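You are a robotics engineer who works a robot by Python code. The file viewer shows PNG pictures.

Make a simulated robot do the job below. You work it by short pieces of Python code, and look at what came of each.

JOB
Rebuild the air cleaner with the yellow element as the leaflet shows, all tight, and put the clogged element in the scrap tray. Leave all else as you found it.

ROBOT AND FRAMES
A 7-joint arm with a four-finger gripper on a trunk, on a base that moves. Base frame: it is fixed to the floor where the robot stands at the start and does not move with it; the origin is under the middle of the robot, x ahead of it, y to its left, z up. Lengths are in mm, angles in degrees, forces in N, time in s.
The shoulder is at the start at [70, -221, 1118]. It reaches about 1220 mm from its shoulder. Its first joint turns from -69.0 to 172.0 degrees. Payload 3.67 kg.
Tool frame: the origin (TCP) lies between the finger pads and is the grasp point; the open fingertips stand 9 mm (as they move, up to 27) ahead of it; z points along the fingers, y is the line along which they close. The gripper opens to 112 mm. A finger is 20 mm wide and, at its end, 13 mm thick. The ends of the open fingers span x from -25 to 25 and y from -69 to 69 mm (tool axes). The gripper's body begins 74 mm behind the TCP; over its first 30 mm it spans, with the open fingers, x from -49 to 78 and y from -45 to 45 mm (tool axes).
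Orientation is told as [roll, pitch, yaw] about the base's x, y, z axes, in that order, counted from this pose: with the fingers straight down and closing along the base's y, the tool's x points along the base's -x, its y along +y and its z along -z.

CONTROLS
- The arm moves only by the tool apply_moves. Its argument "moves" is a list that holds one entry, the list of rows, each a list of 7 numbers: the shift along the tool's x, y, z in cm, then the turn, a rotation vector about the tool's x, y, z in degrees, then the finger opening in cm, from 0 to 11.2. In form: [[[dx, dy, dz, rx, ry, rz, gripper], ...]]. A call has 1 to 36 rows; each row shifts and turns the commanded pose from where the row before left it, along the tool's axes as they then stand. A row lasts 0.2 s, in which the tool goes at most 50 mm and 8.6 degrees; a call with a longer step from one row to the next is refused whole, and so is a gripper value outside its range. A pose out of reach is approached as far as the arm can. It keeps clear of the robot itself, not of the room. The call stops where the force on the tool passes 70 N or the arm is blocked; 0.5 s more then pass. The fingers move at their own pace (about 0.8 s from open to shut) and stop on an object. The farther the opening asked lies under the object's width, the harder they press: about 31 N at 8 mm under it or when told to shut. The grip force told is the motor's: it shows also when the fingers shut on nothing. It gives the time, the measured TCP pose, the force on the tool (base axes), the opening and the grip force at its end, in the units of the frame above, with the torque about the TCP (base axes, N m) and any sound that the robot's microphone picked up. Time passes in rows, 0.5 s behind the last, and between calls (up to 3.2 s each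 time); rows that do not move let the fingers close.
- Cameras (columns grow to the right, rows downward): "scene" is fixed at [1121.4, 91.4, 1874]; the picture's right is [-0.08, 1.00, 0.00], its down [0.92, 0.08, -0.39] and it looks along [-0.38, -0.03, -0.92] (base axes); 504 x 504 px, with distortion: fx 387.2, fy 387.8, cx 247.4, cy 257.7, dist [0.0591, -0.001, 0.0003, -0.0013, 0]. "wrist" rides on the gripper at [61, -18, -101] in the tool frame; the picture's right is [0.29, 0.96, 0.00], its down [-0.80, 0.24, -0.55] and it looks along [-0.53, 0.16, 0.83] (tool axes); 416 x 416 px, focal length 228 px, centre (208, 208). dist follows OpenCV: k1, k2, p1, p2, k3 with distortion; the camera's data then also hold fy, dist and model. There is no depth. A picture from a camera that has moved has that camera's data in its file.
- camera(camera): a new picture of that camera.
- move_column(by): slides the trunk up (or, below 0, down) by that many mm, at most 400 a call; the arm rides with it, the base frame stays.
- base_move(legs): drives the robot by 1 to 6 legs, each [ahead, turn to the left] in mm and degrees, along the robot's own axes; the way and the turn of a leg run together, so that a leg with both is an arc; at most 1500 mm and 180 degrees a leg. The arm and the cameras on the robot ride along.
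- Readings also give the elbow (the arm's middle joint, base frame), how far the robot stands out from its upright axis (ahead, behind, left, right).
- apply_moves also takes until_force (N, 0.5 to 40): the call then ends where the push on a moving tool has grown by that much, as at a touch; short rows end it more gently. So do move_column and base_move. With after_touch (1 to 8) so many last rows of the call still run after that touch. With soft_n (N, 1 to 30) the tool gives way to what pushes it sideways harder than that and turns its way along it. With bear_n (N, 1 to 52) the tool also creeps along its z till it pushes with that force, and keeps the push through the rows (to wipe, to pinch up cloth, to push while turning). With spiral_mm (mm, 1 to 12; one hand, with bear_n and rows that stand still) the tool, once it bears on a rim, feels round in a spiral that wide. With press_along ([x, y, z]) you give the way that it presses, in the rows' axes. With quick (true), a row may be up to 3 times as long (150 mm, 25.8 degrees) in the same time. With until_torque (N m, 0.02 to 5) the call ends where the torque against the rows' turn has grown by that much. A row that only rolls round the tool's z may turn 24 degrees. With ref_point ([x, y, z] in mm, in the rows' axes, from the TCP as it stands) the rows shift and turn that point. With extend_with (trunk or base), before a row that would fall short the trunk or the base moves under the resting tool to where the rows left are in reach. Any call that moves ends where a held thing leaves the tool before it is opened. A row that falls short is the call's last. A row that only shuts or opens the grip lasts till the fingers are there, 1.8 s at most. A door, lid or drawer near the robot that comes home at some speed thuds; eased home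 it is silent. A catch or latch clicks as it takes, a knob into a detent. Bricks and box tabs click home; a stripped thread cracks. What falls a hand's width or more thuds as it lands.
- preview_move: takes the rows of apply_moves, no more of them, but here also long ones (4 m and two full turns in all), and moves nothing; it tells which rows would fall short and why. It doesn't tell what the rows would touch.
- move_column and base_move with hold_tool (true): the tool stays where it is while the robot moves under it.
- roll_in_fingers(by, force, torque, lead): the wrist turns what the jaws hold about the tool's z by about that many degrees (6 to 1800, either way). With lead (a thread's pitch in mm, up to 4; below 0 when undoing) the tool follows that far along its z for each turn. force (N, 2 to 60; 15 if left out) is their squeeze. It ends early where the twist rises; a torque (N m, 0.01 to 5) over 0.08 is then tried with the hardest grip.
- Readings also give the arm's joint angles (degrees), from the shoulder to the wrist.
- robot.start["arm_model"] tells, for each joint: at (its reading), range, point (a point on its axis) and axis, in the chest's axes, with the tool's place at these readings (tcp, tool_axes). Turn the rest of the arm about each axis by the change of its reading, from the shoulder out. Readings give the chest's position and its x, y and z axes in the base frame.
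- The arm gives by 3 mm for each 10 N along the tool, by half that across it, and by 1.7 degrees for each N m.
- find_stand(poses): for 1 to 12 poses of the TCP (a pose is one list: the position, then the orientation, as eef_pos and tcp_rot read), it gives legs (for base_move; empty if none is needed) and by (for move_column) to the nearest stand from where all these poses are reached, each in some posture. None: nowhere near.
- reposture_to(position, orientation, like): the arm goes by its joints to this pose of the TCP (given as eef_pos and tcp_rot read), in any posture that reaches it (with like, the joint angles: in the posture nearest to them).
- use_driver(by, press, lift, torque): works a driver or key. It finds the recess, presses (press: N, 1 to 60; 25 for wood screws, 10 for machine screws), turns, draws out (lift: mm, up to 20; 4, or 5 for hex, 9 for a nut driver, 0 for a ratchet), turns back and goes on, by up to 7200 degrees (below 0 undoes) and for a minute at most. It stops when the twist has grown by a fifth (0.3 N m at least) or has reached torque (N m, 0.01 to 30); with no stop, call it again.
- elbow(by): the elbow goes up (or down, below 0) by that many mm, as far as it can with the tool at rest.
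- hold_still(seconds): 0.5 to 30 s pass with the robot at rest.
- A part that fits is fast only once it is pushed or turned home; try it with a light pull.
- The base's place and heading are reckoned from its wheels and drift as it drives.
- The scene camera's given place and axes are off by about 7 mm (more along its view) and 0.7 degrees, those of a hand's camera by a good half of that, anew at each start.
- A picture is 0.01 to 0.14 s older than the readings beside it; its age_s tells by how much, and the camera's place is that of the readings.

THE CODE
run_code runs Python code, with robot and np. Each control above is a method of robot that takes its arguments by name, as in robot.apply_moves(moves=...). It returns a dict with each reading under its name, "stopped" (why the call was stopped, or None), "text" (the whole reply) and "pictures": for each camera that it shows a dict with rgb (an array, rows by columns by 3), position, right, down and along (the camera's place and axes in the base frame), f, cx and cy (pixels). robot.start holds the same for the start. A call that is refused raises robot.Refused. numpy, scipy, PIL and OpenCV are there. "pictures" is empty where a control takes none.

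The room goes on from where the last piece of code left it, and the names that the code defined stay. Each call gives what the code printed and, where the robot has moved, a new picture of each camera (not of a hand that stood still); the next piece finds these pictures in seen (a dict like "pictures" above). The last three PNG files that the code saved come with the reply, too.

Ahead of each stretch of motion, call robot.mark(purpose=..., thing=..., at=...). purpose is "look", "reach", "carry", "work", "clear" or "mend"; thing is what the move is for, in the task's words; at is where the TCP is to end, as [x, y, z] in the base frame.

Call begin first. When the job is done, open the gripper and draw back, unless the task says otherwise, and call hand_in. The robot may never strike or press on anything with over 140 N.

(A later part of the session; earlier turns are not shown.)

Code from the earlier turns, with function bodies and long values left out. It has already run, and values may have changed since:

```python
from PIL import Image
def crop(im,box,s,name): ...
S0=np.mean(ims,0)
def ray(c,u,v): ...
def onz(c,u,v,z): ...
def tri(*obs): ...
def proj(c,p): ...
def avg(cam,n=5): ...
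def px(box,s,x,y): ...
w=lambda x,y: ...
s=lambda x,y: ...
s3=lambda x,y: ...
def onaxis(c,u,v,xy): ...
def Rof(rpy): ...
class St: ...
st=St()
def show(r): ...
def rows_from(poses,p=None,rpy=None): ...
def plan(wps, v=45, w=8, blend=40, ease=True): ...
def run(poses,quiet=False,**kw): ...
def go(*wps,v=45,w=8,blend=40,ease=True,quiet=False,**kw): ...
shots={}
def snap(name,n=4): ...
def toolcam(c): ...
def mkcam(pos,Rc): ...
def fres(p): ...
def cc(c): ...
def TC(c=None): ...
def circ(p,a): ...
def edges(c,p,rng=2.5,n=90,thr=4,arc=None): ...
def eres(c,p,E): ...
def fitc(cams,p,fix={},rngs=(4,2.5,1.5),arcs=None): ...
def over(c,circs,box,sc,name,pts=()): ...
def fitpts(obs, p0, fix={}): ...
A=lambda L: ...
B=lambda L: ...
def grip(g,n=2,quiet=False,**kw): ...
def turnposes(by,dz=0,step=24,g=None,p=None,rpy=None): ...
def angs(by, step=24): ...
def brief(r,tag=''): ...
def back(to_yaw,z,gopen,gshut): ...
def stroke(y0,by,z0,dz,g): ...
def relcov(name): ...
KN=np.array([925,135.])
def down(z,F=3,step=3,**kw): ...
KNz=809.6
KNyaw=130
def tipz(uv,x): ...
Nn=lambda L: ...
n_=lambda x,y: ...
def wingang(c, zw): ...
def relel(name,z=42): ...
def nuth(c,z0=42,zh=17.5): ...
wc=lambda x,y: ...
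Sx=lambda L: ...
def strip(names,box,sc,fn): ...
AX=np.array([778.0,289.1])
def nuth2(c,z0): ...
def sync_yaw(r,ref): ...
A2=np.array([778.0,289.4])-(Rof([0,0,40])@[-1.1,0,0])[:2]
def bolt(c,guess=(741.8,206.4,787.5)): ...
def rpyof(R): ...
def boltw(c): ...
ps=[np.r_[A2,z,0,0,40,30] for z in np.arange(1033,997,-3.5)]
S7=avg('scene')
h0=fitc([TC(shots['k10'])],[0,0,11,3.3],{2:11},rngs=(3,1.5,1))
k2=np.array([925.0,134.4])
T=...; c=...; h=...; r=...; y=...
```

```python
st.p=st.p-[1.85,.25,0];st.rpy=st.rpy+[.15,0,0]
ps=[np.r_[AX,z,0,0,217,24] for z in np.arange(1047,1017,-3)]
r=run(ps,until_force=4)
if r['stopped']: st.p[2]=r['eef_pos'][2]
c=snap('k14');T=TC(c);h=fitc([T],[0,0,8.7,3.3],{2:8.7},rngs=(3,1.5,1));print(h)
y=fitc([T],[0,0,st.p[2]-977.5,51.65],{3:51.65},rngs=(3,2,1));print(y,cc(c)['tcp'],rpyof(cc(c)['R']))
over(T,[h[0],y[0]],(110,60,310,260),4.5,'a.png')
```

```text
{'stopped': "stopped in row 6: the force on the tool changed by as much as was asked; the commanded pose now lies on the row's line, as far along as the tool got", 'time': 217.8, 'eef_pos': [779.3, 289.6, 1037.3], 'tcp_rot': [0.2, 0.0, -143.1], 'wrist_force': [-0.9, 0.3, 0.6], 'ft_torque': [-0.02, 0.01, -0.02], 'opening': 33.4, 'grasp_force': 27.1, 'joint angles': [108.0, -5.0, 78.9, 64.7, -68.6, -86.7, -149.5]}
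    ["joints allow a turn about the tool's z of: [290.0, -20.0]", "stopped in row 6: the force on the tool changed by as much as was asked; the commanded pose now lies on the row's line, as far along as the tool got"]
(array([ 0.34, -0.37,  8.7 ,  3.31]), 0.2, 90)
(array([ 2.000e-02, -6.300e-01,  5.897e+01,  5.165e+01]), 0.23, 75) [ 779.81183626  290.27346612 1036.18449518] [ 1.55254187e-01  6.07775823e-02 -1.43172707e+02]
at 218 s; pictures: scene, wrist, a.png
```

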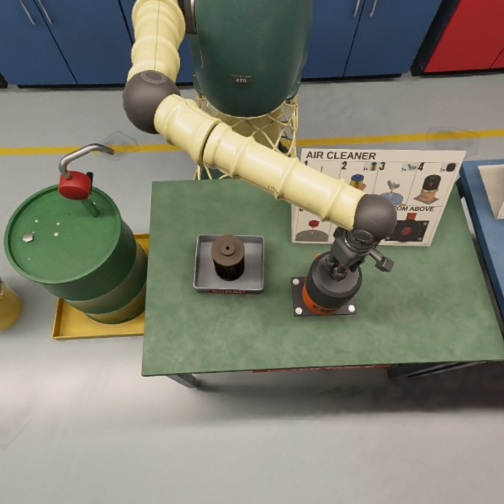

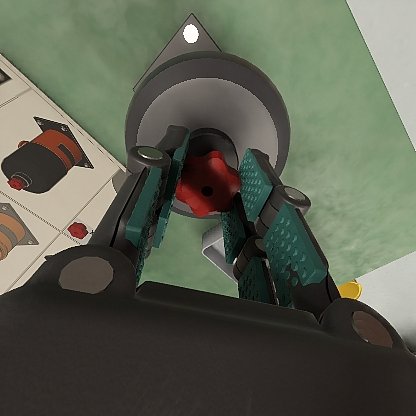

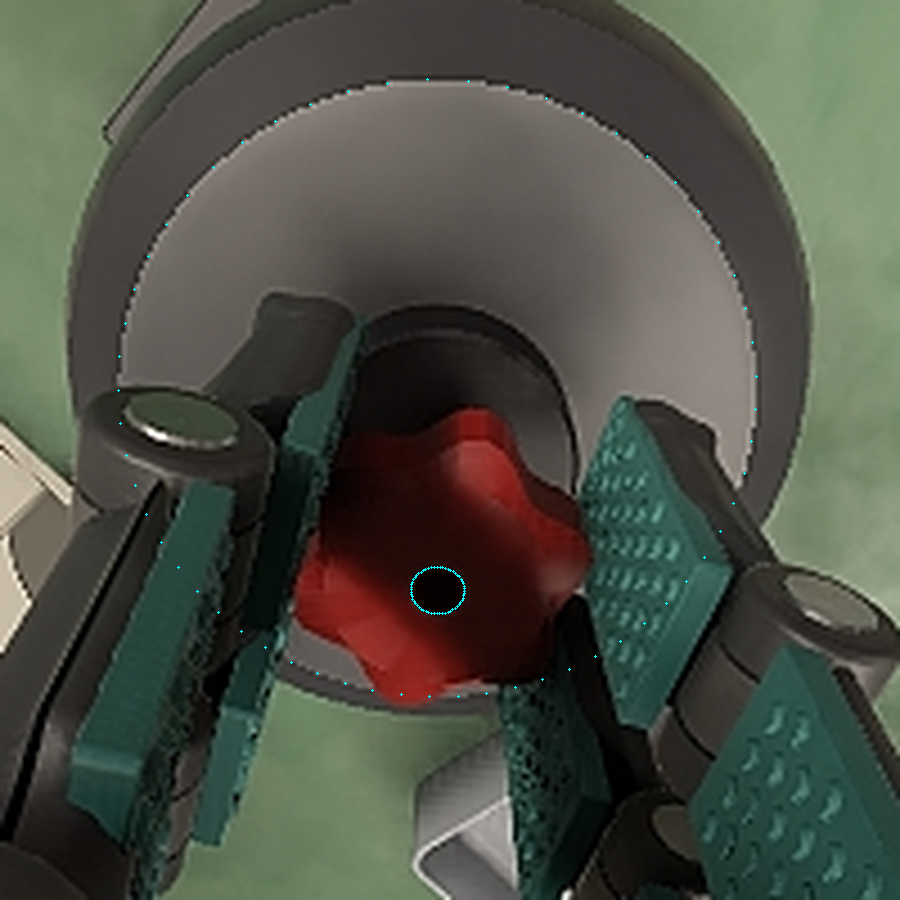

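```python
g2=(2*778.2-743.6,2*289.3-208.8,787.5)
for n in ('k5','kb','k13','k14'):
    s_=shots[n];K_=cc(s_);T_=TC(s_)
    y=fitc([T_],[0,0,K_['tcp'][2]-977.5,51.65],{3:51.65},rngs=(3,2,1))[0]
    print(n,(onz(K_,*bolt(s_,g2),787.5)-K_['tcp'])[:2].round(2),'cover',y[:3],(K_['R']@y[:3])[:2].round(2),rpyof(K_['R']).round(2),s_['rpy'],K_['tcp'].round(1),s_['tcp'],fitc([T_],[0,0,8.7,3.3],{2:8.7},rngs=(3,1.5,1))[0])
strip(['c11','c1','c10','c2'],(190,155,226,215),8,'a.png')
for n in ('c1','c2','c10','c11'):
    s_=shots[n];K_=cc(s_);T_=TC(s_)
    y=fitc([T_],[0,0,K_['tcp'][2]-977.5,51.65],{3:51.65},rngs=(3,2,1))[0]
    print(n,y,((K_['R']@y[:3])-(boltw(s_)-K_['tcp']))[:2].round(2),proj(T_,[y[0],y[1],y[2]-28.2]))
```

```text
k5 [34.09 80.58] cover [-5.100e-01 -2.000e-02  4.407e+01] [-0.21 -0.11] [-3.0000e-02  3.6000e-01 -1.4297e+02] [ 1.00e-01  3.00e-01 -1.43e+02] [ 778.   289.9 1021.2] [ 777.7  289.5 1021.1] [-0.1  -0.19  8.7   3.22]
kb [34.89 81.28] cover [ 0.49  0.09 52.13] [0.39 0.4 ] [-1.9000e-01  7.0000e-02 -1.4284e+02] [-1.000e-01  0.000e+00 -1.429e+02] [ 778.3  289.1 1029.2] [ 777.9  289.2 1028.6] [ 0.55 -0.29  8.7   3.23]
k13 [36.59 80.73] cover [ 2.33  0.66 71.73] [2.56 0.64] [ 2.900e-01  8.000e-02 -1.431e+02] [   0.2    0.  -143.1] [ 776.9  288.6 1050.2] [ 775.2  289.1 1050.7] [ 0.33 -0.37  8.7   3.32]
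k14 [33.65 80.87] cover [ 2.0e-02 -6.3e-01  5.9e+01] [-0.22  0.43] [ 1.6000e-01  6.0000e-02 -1.4317e+02] [   0.2    0.  -143.1] [ 779.8  290.3 1036.2] [ 779.3  289.6 1037.3] [ 0.34 -0.37  8.7   3.31]
c1 [-0.27  0.6  57.81 51.65] [34.67 80.56] [[208.14786008 175.68080014]]
c2 [-0.34 -0.07 28.26 51.65] [35.05 80.41] [[206.86986572 200.17653957]]
c10 [-1.020e+00 -4.000e-02  2.839e+01  5.165e+01] [35.42 81.04] [[206.55157743 201.10571621]]
c11 [-1.08 -1.62 28.16 51.65] [35.61 80.93] [[203.64217841 200.68463707]]
at 218 s; pictures: a.png
```

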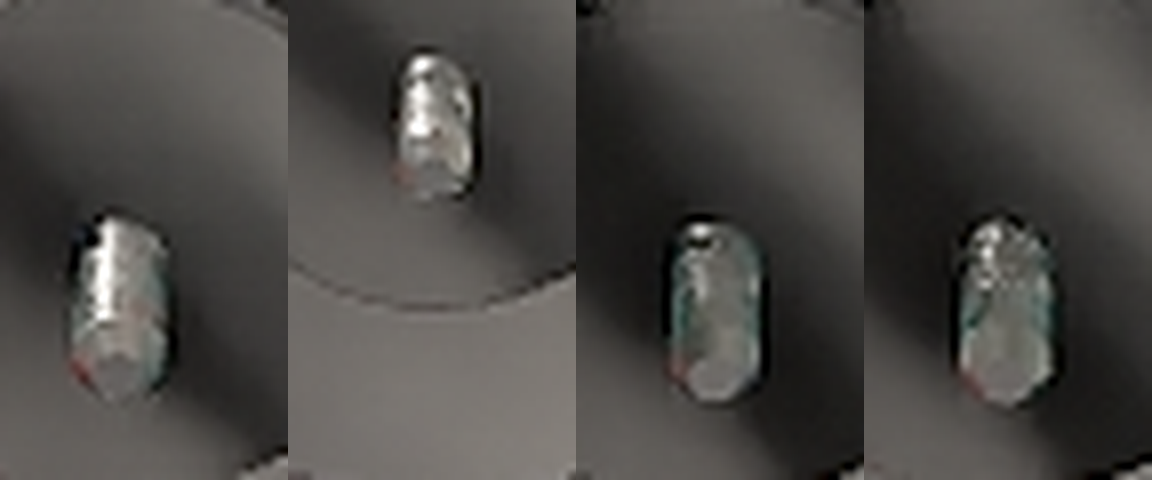

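```python
st.p=st.p+[1.1,.2,0]
ps=[np.r_[AX,z,0,0,217,24] for z in [st.p[2]-.3]+list(np.arange(1035,1018,-2.5))]
r=run(ps,until_force=5)
if r['stopped']: st.p[2]=r['eef_pos'][2]
c=snap('k15');T=TC(c);h=fitc([T],[0,0,8.7,3.3],{2:8.7},rngs=(3,1.5,1));print(h)
y=fitc([T],[0,0,st.p[2]-977.5,51.65],{3:51.65},rngs=(3,2,1));K_=cc(c);print(y,K_['tcp'],rpyof(K_['R']),(onz(K_,*bolt(c,g2),787.5)-K_['tcp'])[:2].round(2))
over(T,[h[0],y[0]],(110,60,310,260),4.5,'a.png')
```

```text
{'stopped': "stopped in row 8: the force on the tool changed by as much as was asked; the commanded pose now lies on the row's line, as far along as the tool got", 'time': 219.8, 'eef_pos': [776.7, 289.3, 1024.6], 'tcp_rot': [0.1, 0.0, -143.0], 'wrist_force': [-0.8, 1.5, 0.7], 'ft_torque': [0.0, 0.05, -0.01], 'opening': 33.4, 'grasp_force': 26.3, 'joint angles': [107.6, -4.9, 78.2, 65.4, -68.6, -85.7, -149.2]}
    ["joints allow a turn about the tool's z of: [280.0, -20.0]", "stopped in row 8: the force on the tool changed by as much as was asked; the commanded pose now lies on the row's line, as far along as the tool got"]
(array([ 0.27, -0.16,  8.7 ,  3.16]), 0.2, 90)
(array([ 1.16,  0.37, 47.4 , 51.65]), 0.2, 70) [ 777.73786177  290.75063932 1024.99784023] [-5.78076239e-02 -1.49778357e-02 -1.43107458e+02] [34.58 81.01]
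at 220 s; pictures: scene, wrist, a.png
```

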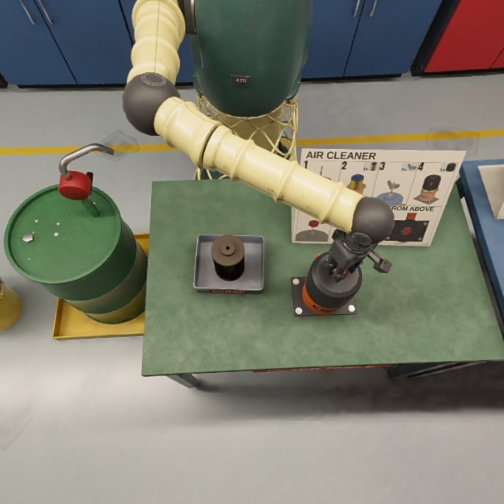

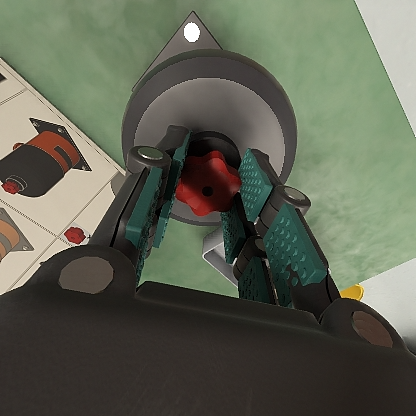

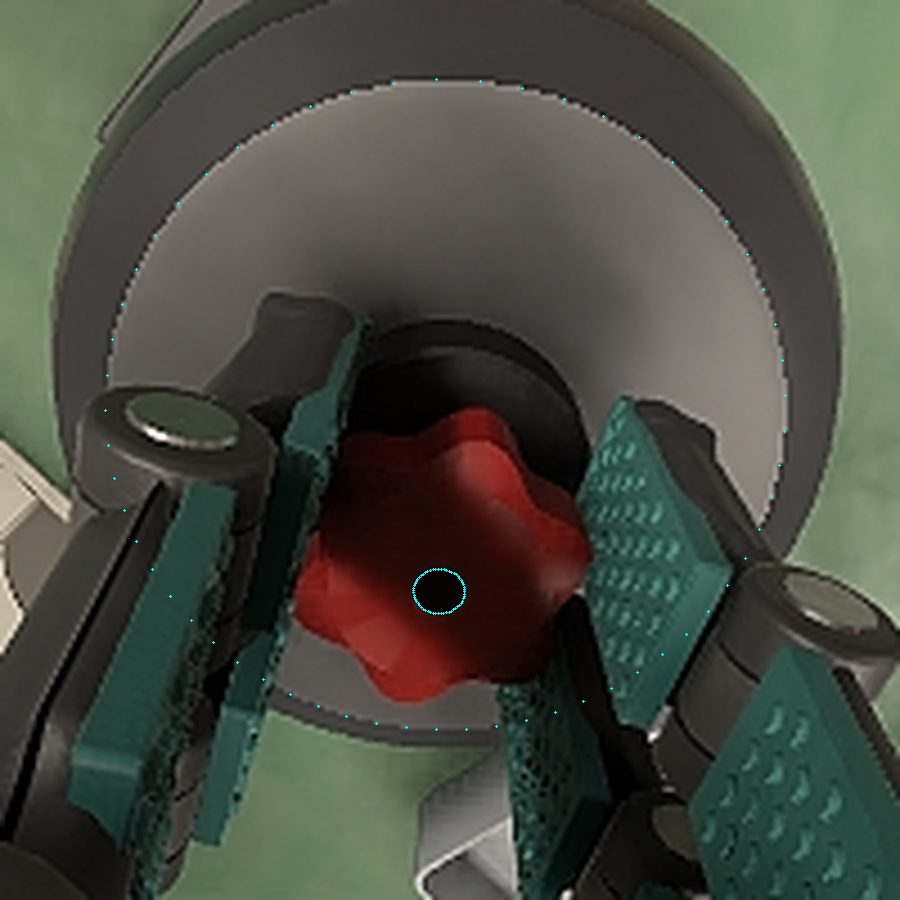

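```python
robot.mark(purpose='work',thing='red knob',at=[*AX,1021])
z0k=st.p[2];tk=0
def knobh(name):
    c=snap(name,3);T=TC(c);y=fitc([T],[0,0,46,51.65],{3:51.65},rngs=(3,2,1))[0]
    h=fitc([T],[0,0,8.7,3.3],{2:8.7},rngs=(3,1.5,1))[0];return y[:3],h[:2]
for i in range(4):
    zk=z0k-tk/360
    if i:
        r=run(back(217,zk,47,24),quiet=True);brief(r,'grip');print('  ',knobh('ka2'))
        if r['stopped'] or not 32<r['opening']<35.5: break
    r=run(stroke(217,-300,zk-(1.3 if i==0 else 0),-1.0,24),until_torque=0.15,quiet=True)
    if r['stopped']:
        y=sync_yaw(r,67);st.p=np.array(r['eef_pos']);tk+=217-y
    else: tk+=300
    brief(r,tk);print('  ',knobh('kb2'))
    if r['stopped']: break
strip(['k15','kb2','k6'],(165,130,250,230),5,'a.png')
```

```text
300 None [776.1, 288.5, 1024.1] [0.3, 0.2, -83.2] F [-0.8, -0.2, 3.3] None T [-0.01, 0.02, 0.01] o 33.4 26.4 []
   (array([ 0.43,  0.69, 46.1 ]), array([ 0.4 , -0.12]))
grip None [776.1, 289.0, 1024.1] [-0.1, 0.0, -142.9] F [-1.0, 0.6, 0.9] None T [-0.01, -0.02, 0.05] o 33.4 27.8 []
   (array([ 0.74,  0.5 , 46.38]), array([-0.22, -0.12]))
600 None [778.1, 289.9, 1022.2] [0.0, 0.2, -83.3] F [-0.8, 1.8, 3.2] None T [0.0, -0.03, 0.01] o 33.4 27.9 []
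   (array([2.000e-02, 8.000e-01, 4.555e+01]), array([-0.17, -0.11]))
grip None [776.8, 290.2, 1021.3] [0.0, -0.1, -142.8] F [-0.7, 1.1, -0.1] None T [0.03, 0.03, 0.03] o 33.4 27.8 []
   (array([ 0.34,  0.44, 45.17]), array([-1.15,  0.04]))
900 None [777.9, 288.7, 1021.6] [0.2, 0.4, -83.2] F [-1.0, 5.0, 1.9] None T [0.19, -0.02, 0.02] o 33.4 27.6 []
   (array([-0.53,  0.72, 43.94]), array([-1.05,  0.05]))
grip None [778.3, 288.5, 1021.3] [-0.2, -0.2, -143.0] F [-1.4, 2.6, -0.2] None T [0.12, 0.0, 0.01] o 33.4 27.9 []
   (array([ 0.41,  0.52, 43.59]), array([-1.25,  0.04]))
1200 None [777.1, 290.0, 1020.1] [0.0, 0.2, -83.1] F [-1.2, 3.9, 1.8] None T [-0.02, -0.05, 0.04] o 33.4 27.3 []
   (array([-0.39,  0.79, 42.67]), array([-1.23,  0.06]))
at 246 s; pictures: scene, wrist, a.png
```

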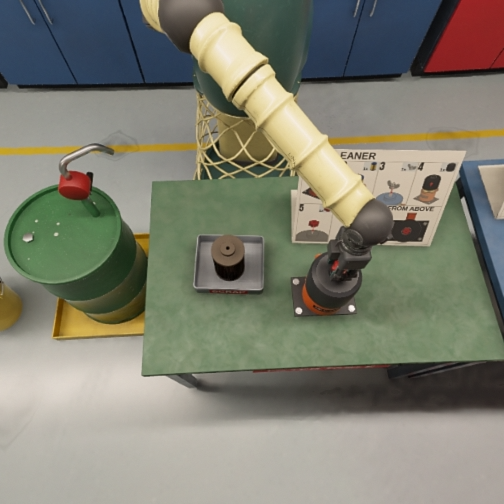

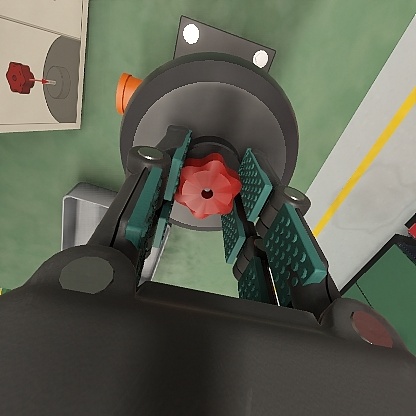

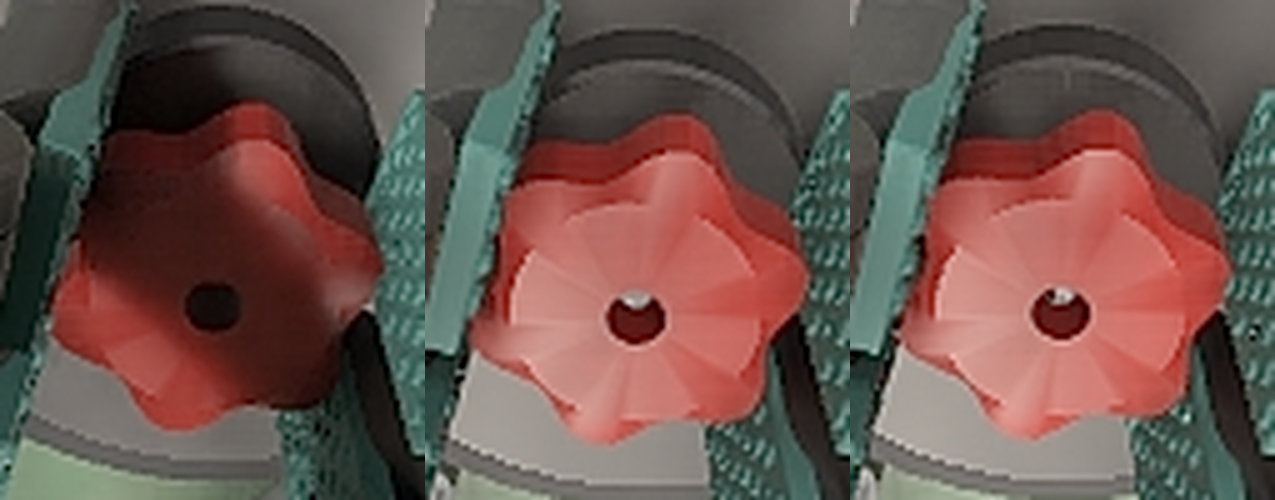

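```python
zk=1021.8
r=run(back(217,zk,47,22),quiet=True);brief(r,'grip');print('  ',knobh('ka2'))
A_=[12,36,60,84,104,120]+list(range(132,313,12))
r=run([np.r_[AX,zk-a/360,0,0,217-a,22] for a in A_],until_torque=0.2,quiet=True)
if r['stopped']:
    y=sync_yaw(r,67);st.p=np.array(r['eef_pos']);tk+=217-y
else: tk+=312
brief(r,tk);print('  ',knobh('kb2'))
strip(['ka2','kb2','k4'],(165,130,250,230),5,'a.png')
```

```text
grip None [776.9, 289.9, 1021.1] [-0.1, -0.1, -142.9] F [-1.2, 2.1, 0.7] None T [0.08, 0.04, 0.04] o 33.4 30.8 []
   (array([ 1.22,  0.49, 43.94]), array([-0.04, -0.08]))
{'stopped': 'stopped in row 19: the torque grew by the amount asked; the commanded pose is now the measured one', 'time': 254.9, 'eef_pos': [778.5, 289.7, 1019.1], 'tcp_rot': [0.0, -0.2, -40.3], 'wrist_force': [2.6, 1.5, 1.0], 'ft_torque': [0.13, 0.1, -0.27], 'opening': 33.4, 'grasp_force': 31.2, 'joint angles': [125.3, -14.1, 47.6, 65.5, -33.2, -68.7, 94.2]}
    ["joints allow a turn about the tool's z of: [50.0, -280.0]", 'stopped in row 19: the torque grew by the amount asked; the commanded pose is now the measured one']
1457.3 stopped in row 19: the torque grew by the amount asked; the commanded pose is now the measured one [778.5, 289.7, 1019.1] [0.0, -0.2, -40.3] F [2.6, 1.5, 1.0] None T [0.13, 0.1, -0.27] o 33.4 31.2 []
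   (array([ 0.08,  0.66, 42.66]), array([ 0.01, -0.04]))
at 255 s; pictures: scene, wrist, a.png
```

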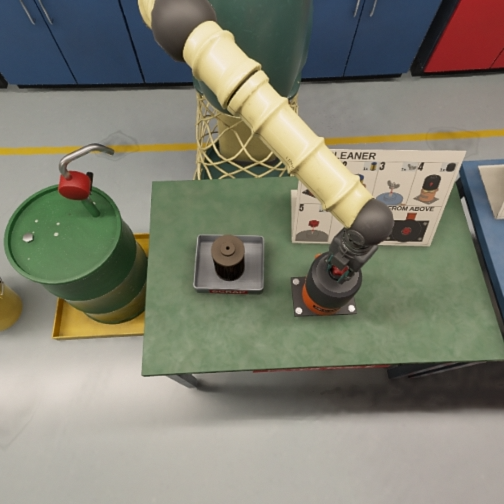

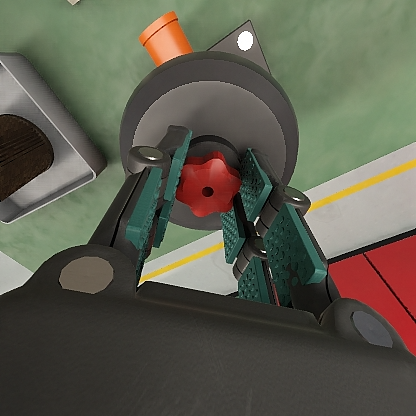

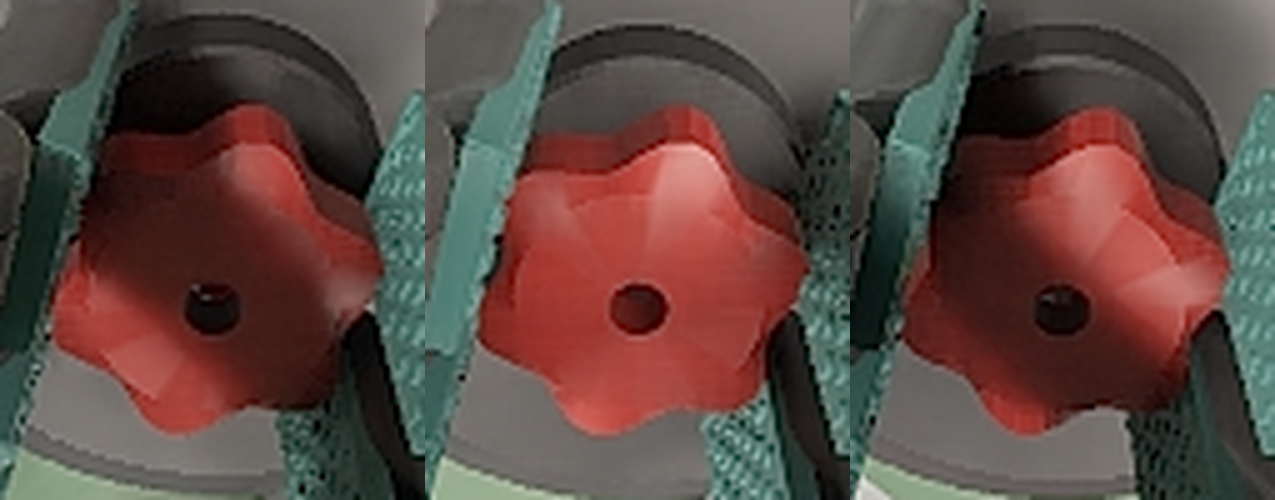

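```python
a=8
for i in range(5):
    r=run([np.r_[st.p,st.rpy+[0,0,-a],22]],quiet=True);brief(r)
    t=r['ft_torque'][2]
    if r['stopped'] or t>0.58: break
    a=float(np.clip((0.68-t)/0.04,3,8))
print(r['text']);print(knobh('kb2'))
strip(['ka2','kb2','k4'],(165,130,250,230),5,'a.png')
```

```text
None [778.4, 289.6, 1019.1] [0.0, -0.1, -47.0] F [-2.3, -2.2, 1.0] None T [-0.2, -0.03, 0.43] o 33.4 30.5 []
 None [778.4, 289.6, 1019.1] [-0.1, 0.0, -52.8] F [-3.0, -0.9, 1.8] None T [0.19, -0.03, 0.54] o 33.4 31.0 []
 None [778.4, 289.5, 1019.0] [-0.1, 0.1, -56.5] F [-1.7, -3.4, 2.0] None T [-0.22, 0.21, 0.63] o 33.4 30.5 []
time: 256.5
eef_pos: [778.4, 289.5, 1019.0]
tcp_rot: [-0.1, 0.1, -56.5]
wrist_force: [-1.7, -3.4, 2.0]
ft_torque: [-0.22, 0.21, 0.63]
opening: 33.4
grasp_force: 30.5
joint angles: [126.5, -15.4, 44.9, 65.3, -29.5, -67.9, 108.5]
elbow: [480.6, -59.0, 1391.6]
joints allow a turn about the tool's z of: [30.0, -300.0]
trunk travel left (down, up): [-568.0, 272.0]
robot x, y, heading: [-1.5, -1.7, -0.0]
stands out: [842.0, 280.0, 354.0, 304.0]
chest position: [-1.0, -0.5, 1120.7]
chest axes: [[1.0, -0.0003, -0.0001], [0.0003, 1.0, 0.0003], [0.0001, -0.0003, 1.0]]
(array([ 0.16,  0.78, 43.  ]), array([ 0.05, -0.11]))
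at 256 s; pictures: scene, wrist, a.png
```

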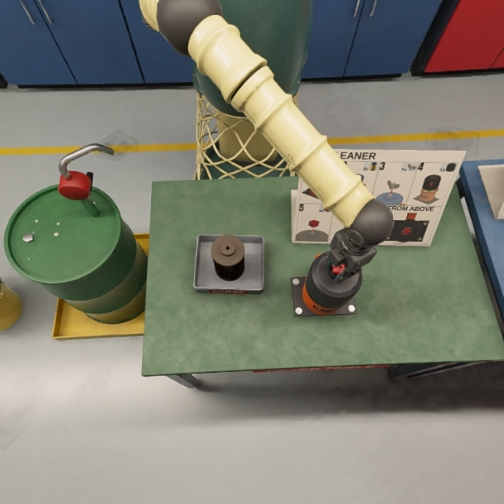

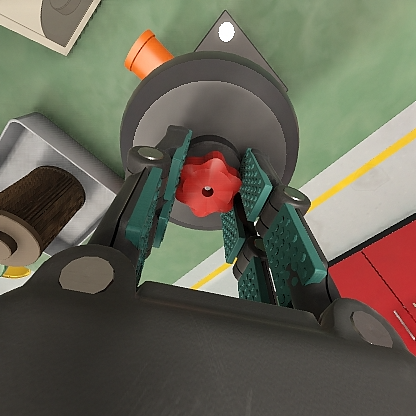

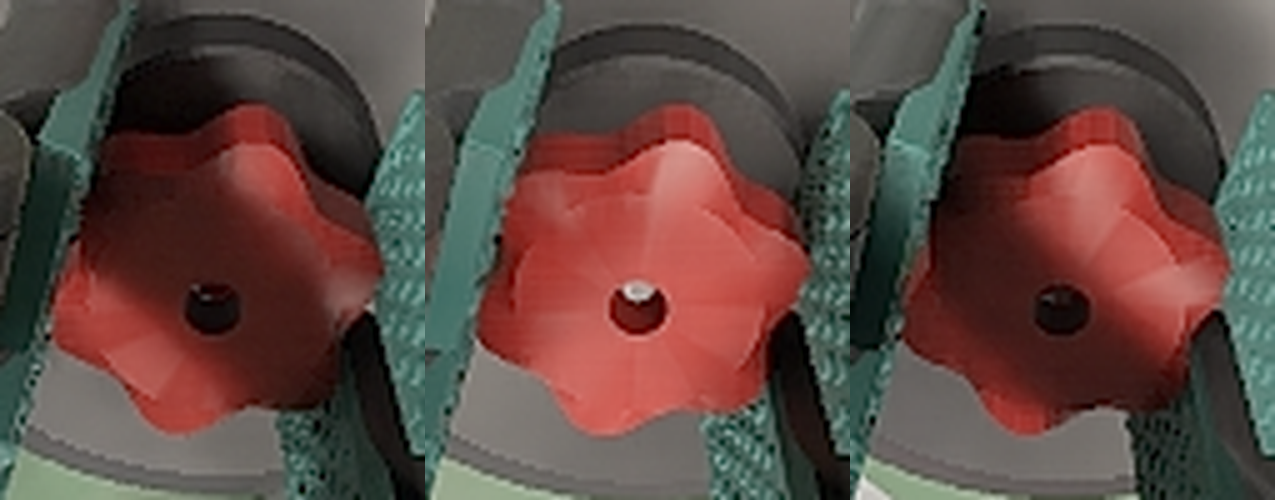

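```python
robot.mark(purpose='clear',thing='red knob',at=[720,130,1180])
r=grip(60,1,quiet=True)
r=go([*st.p[:2],1110,0,0,st.rpy[2]+8,90],[720,130,1180,0,0,-10,112],blend=[40],v=42)
S9=avg('scene',6)
im=Image.new('RGB',(1200,720))
for i,S_ in enumerate((S0,S9['rgb'])):
    im.paste(Image.fromarray(S_.astype(np.uint8)).crop((285,235,370,337)).resize((600,720),Image.LANCZOS),(600*i,0))
im.save('a.png');crop(S9['rgb'],(130,130,504,400),3,'b.png');c=snap('end');crop(c['rgb'],(0,0,416,416),2.4,'c.png')
```

```text
{'stopped': None, 'time': 260.5, 'eef_pos': [720.5, 127.2, 1181.5], 'tcp_rot': [0.2, -0.3, -9.5], 'wrist_force': [-0.3, -0.1, -0.1], 'ft_torque': [0.02, 0.01, 0.03], 'opening': 109.9, 'grasp_force': 0.0, 'joint angles': [137.5, 6.7, 55.7, 84.6, -38.8, -75.8, 65.5]}
    ["joints allow a turn about the tool's z of: [130.0, -250.0]"]
at 260 s; pictures: scene, wrist, a.png, b.png, c.png
```

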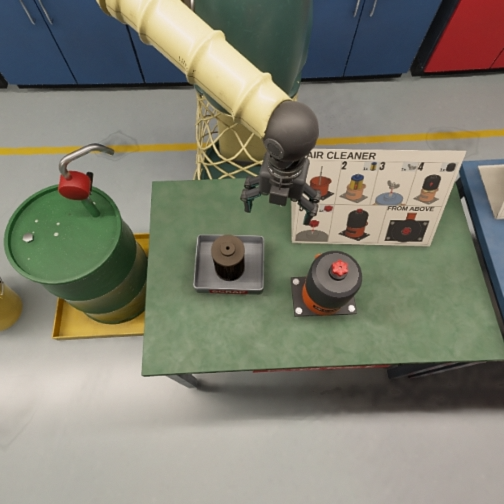

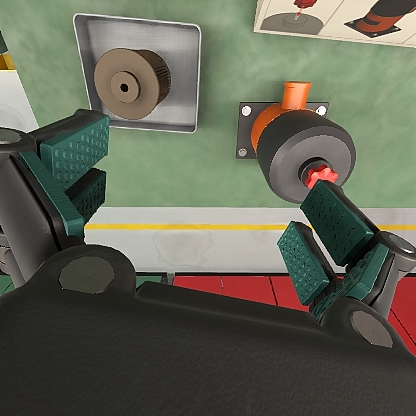

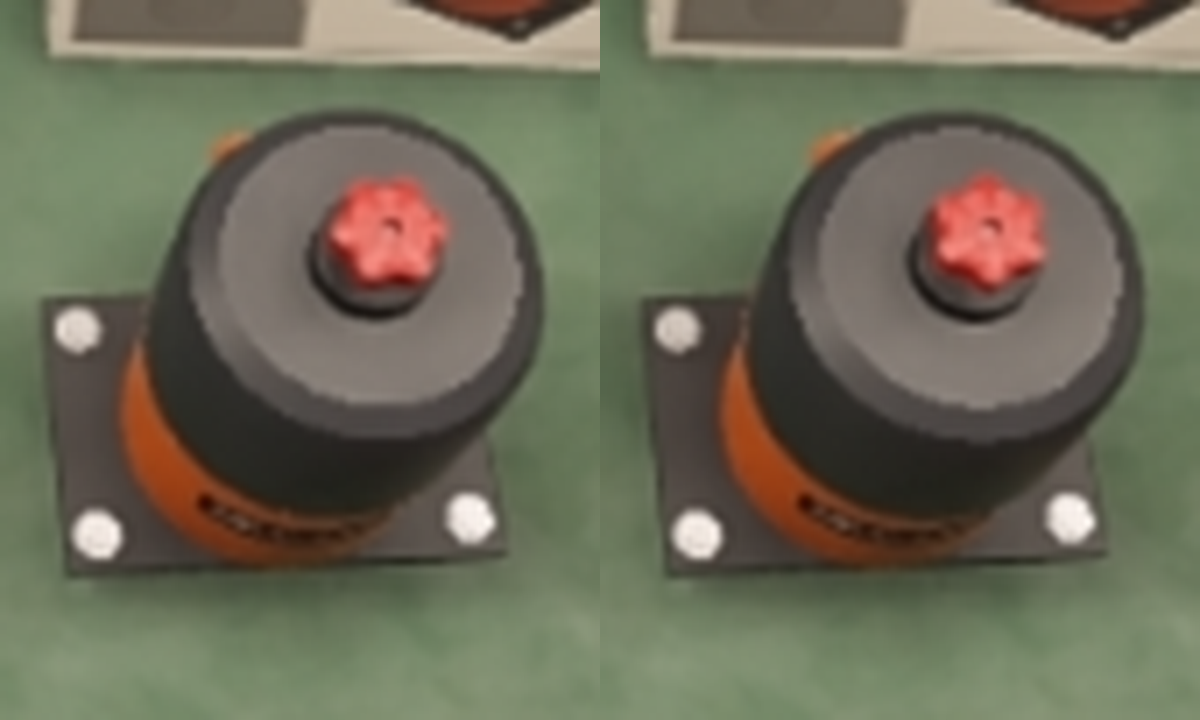

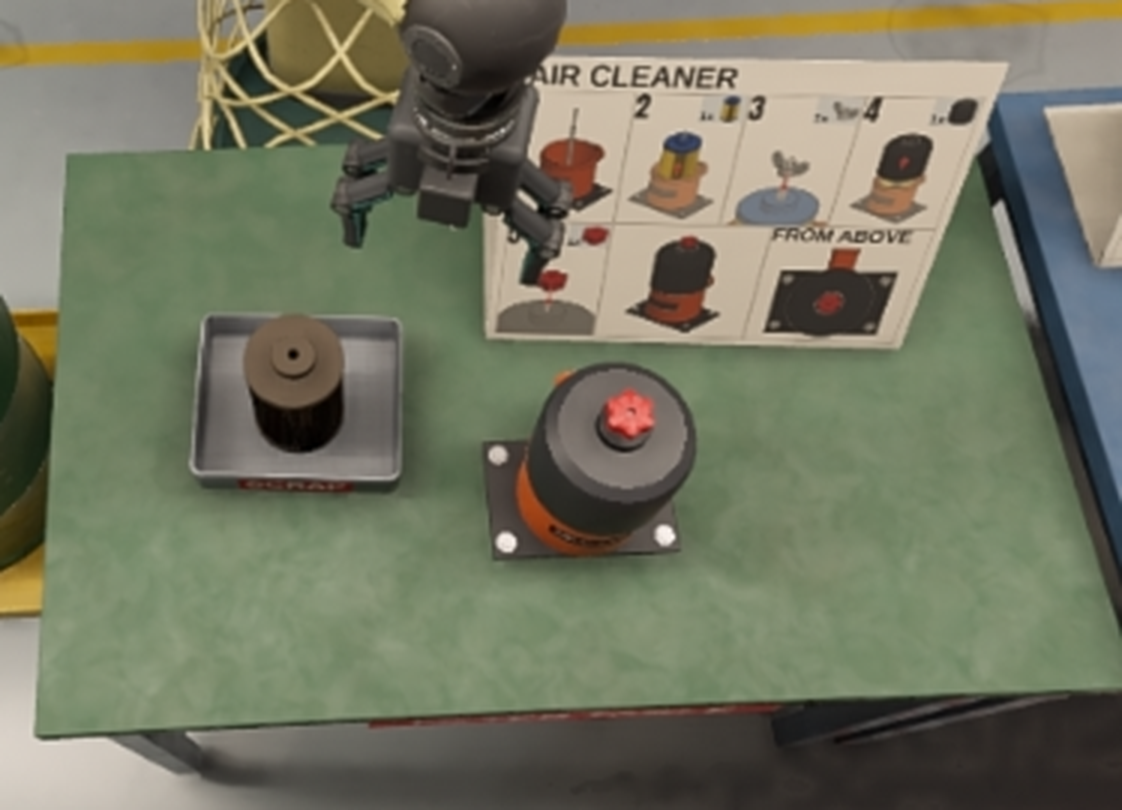

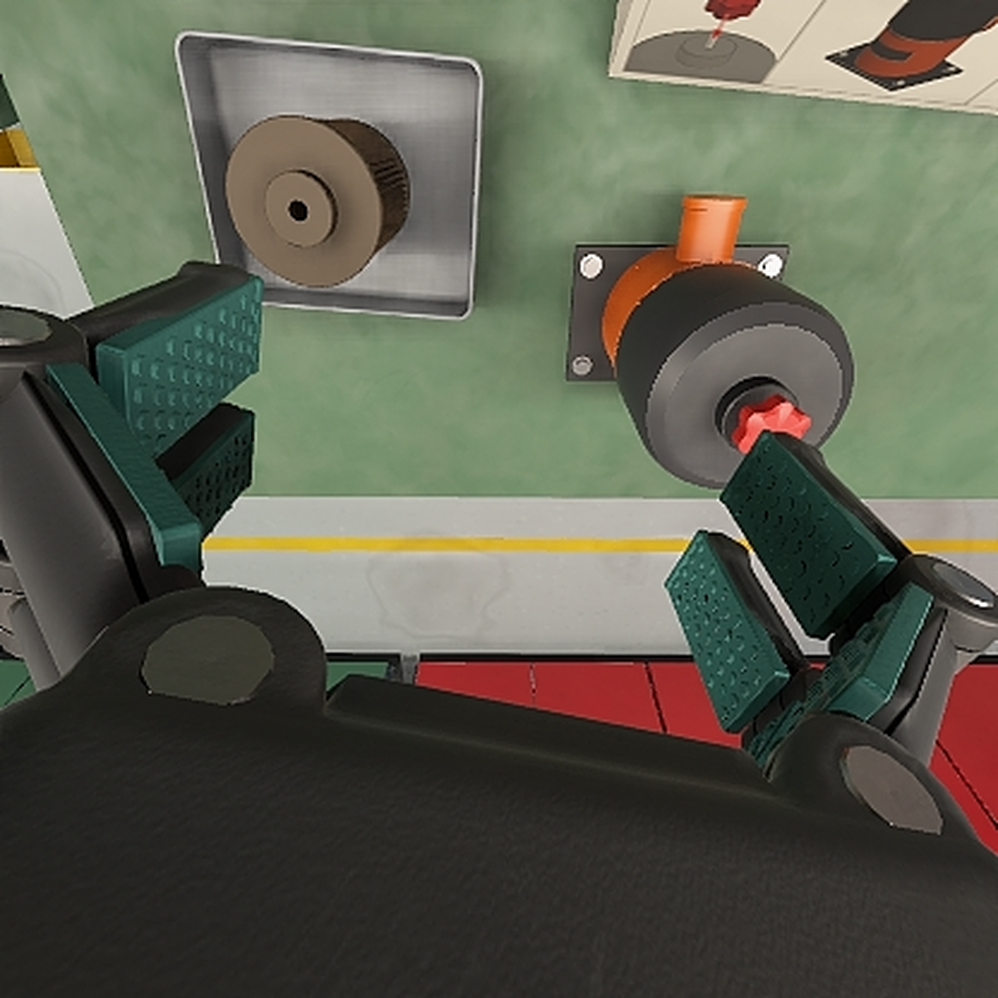

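Request:
hand_in()

```text
Handed in.
```

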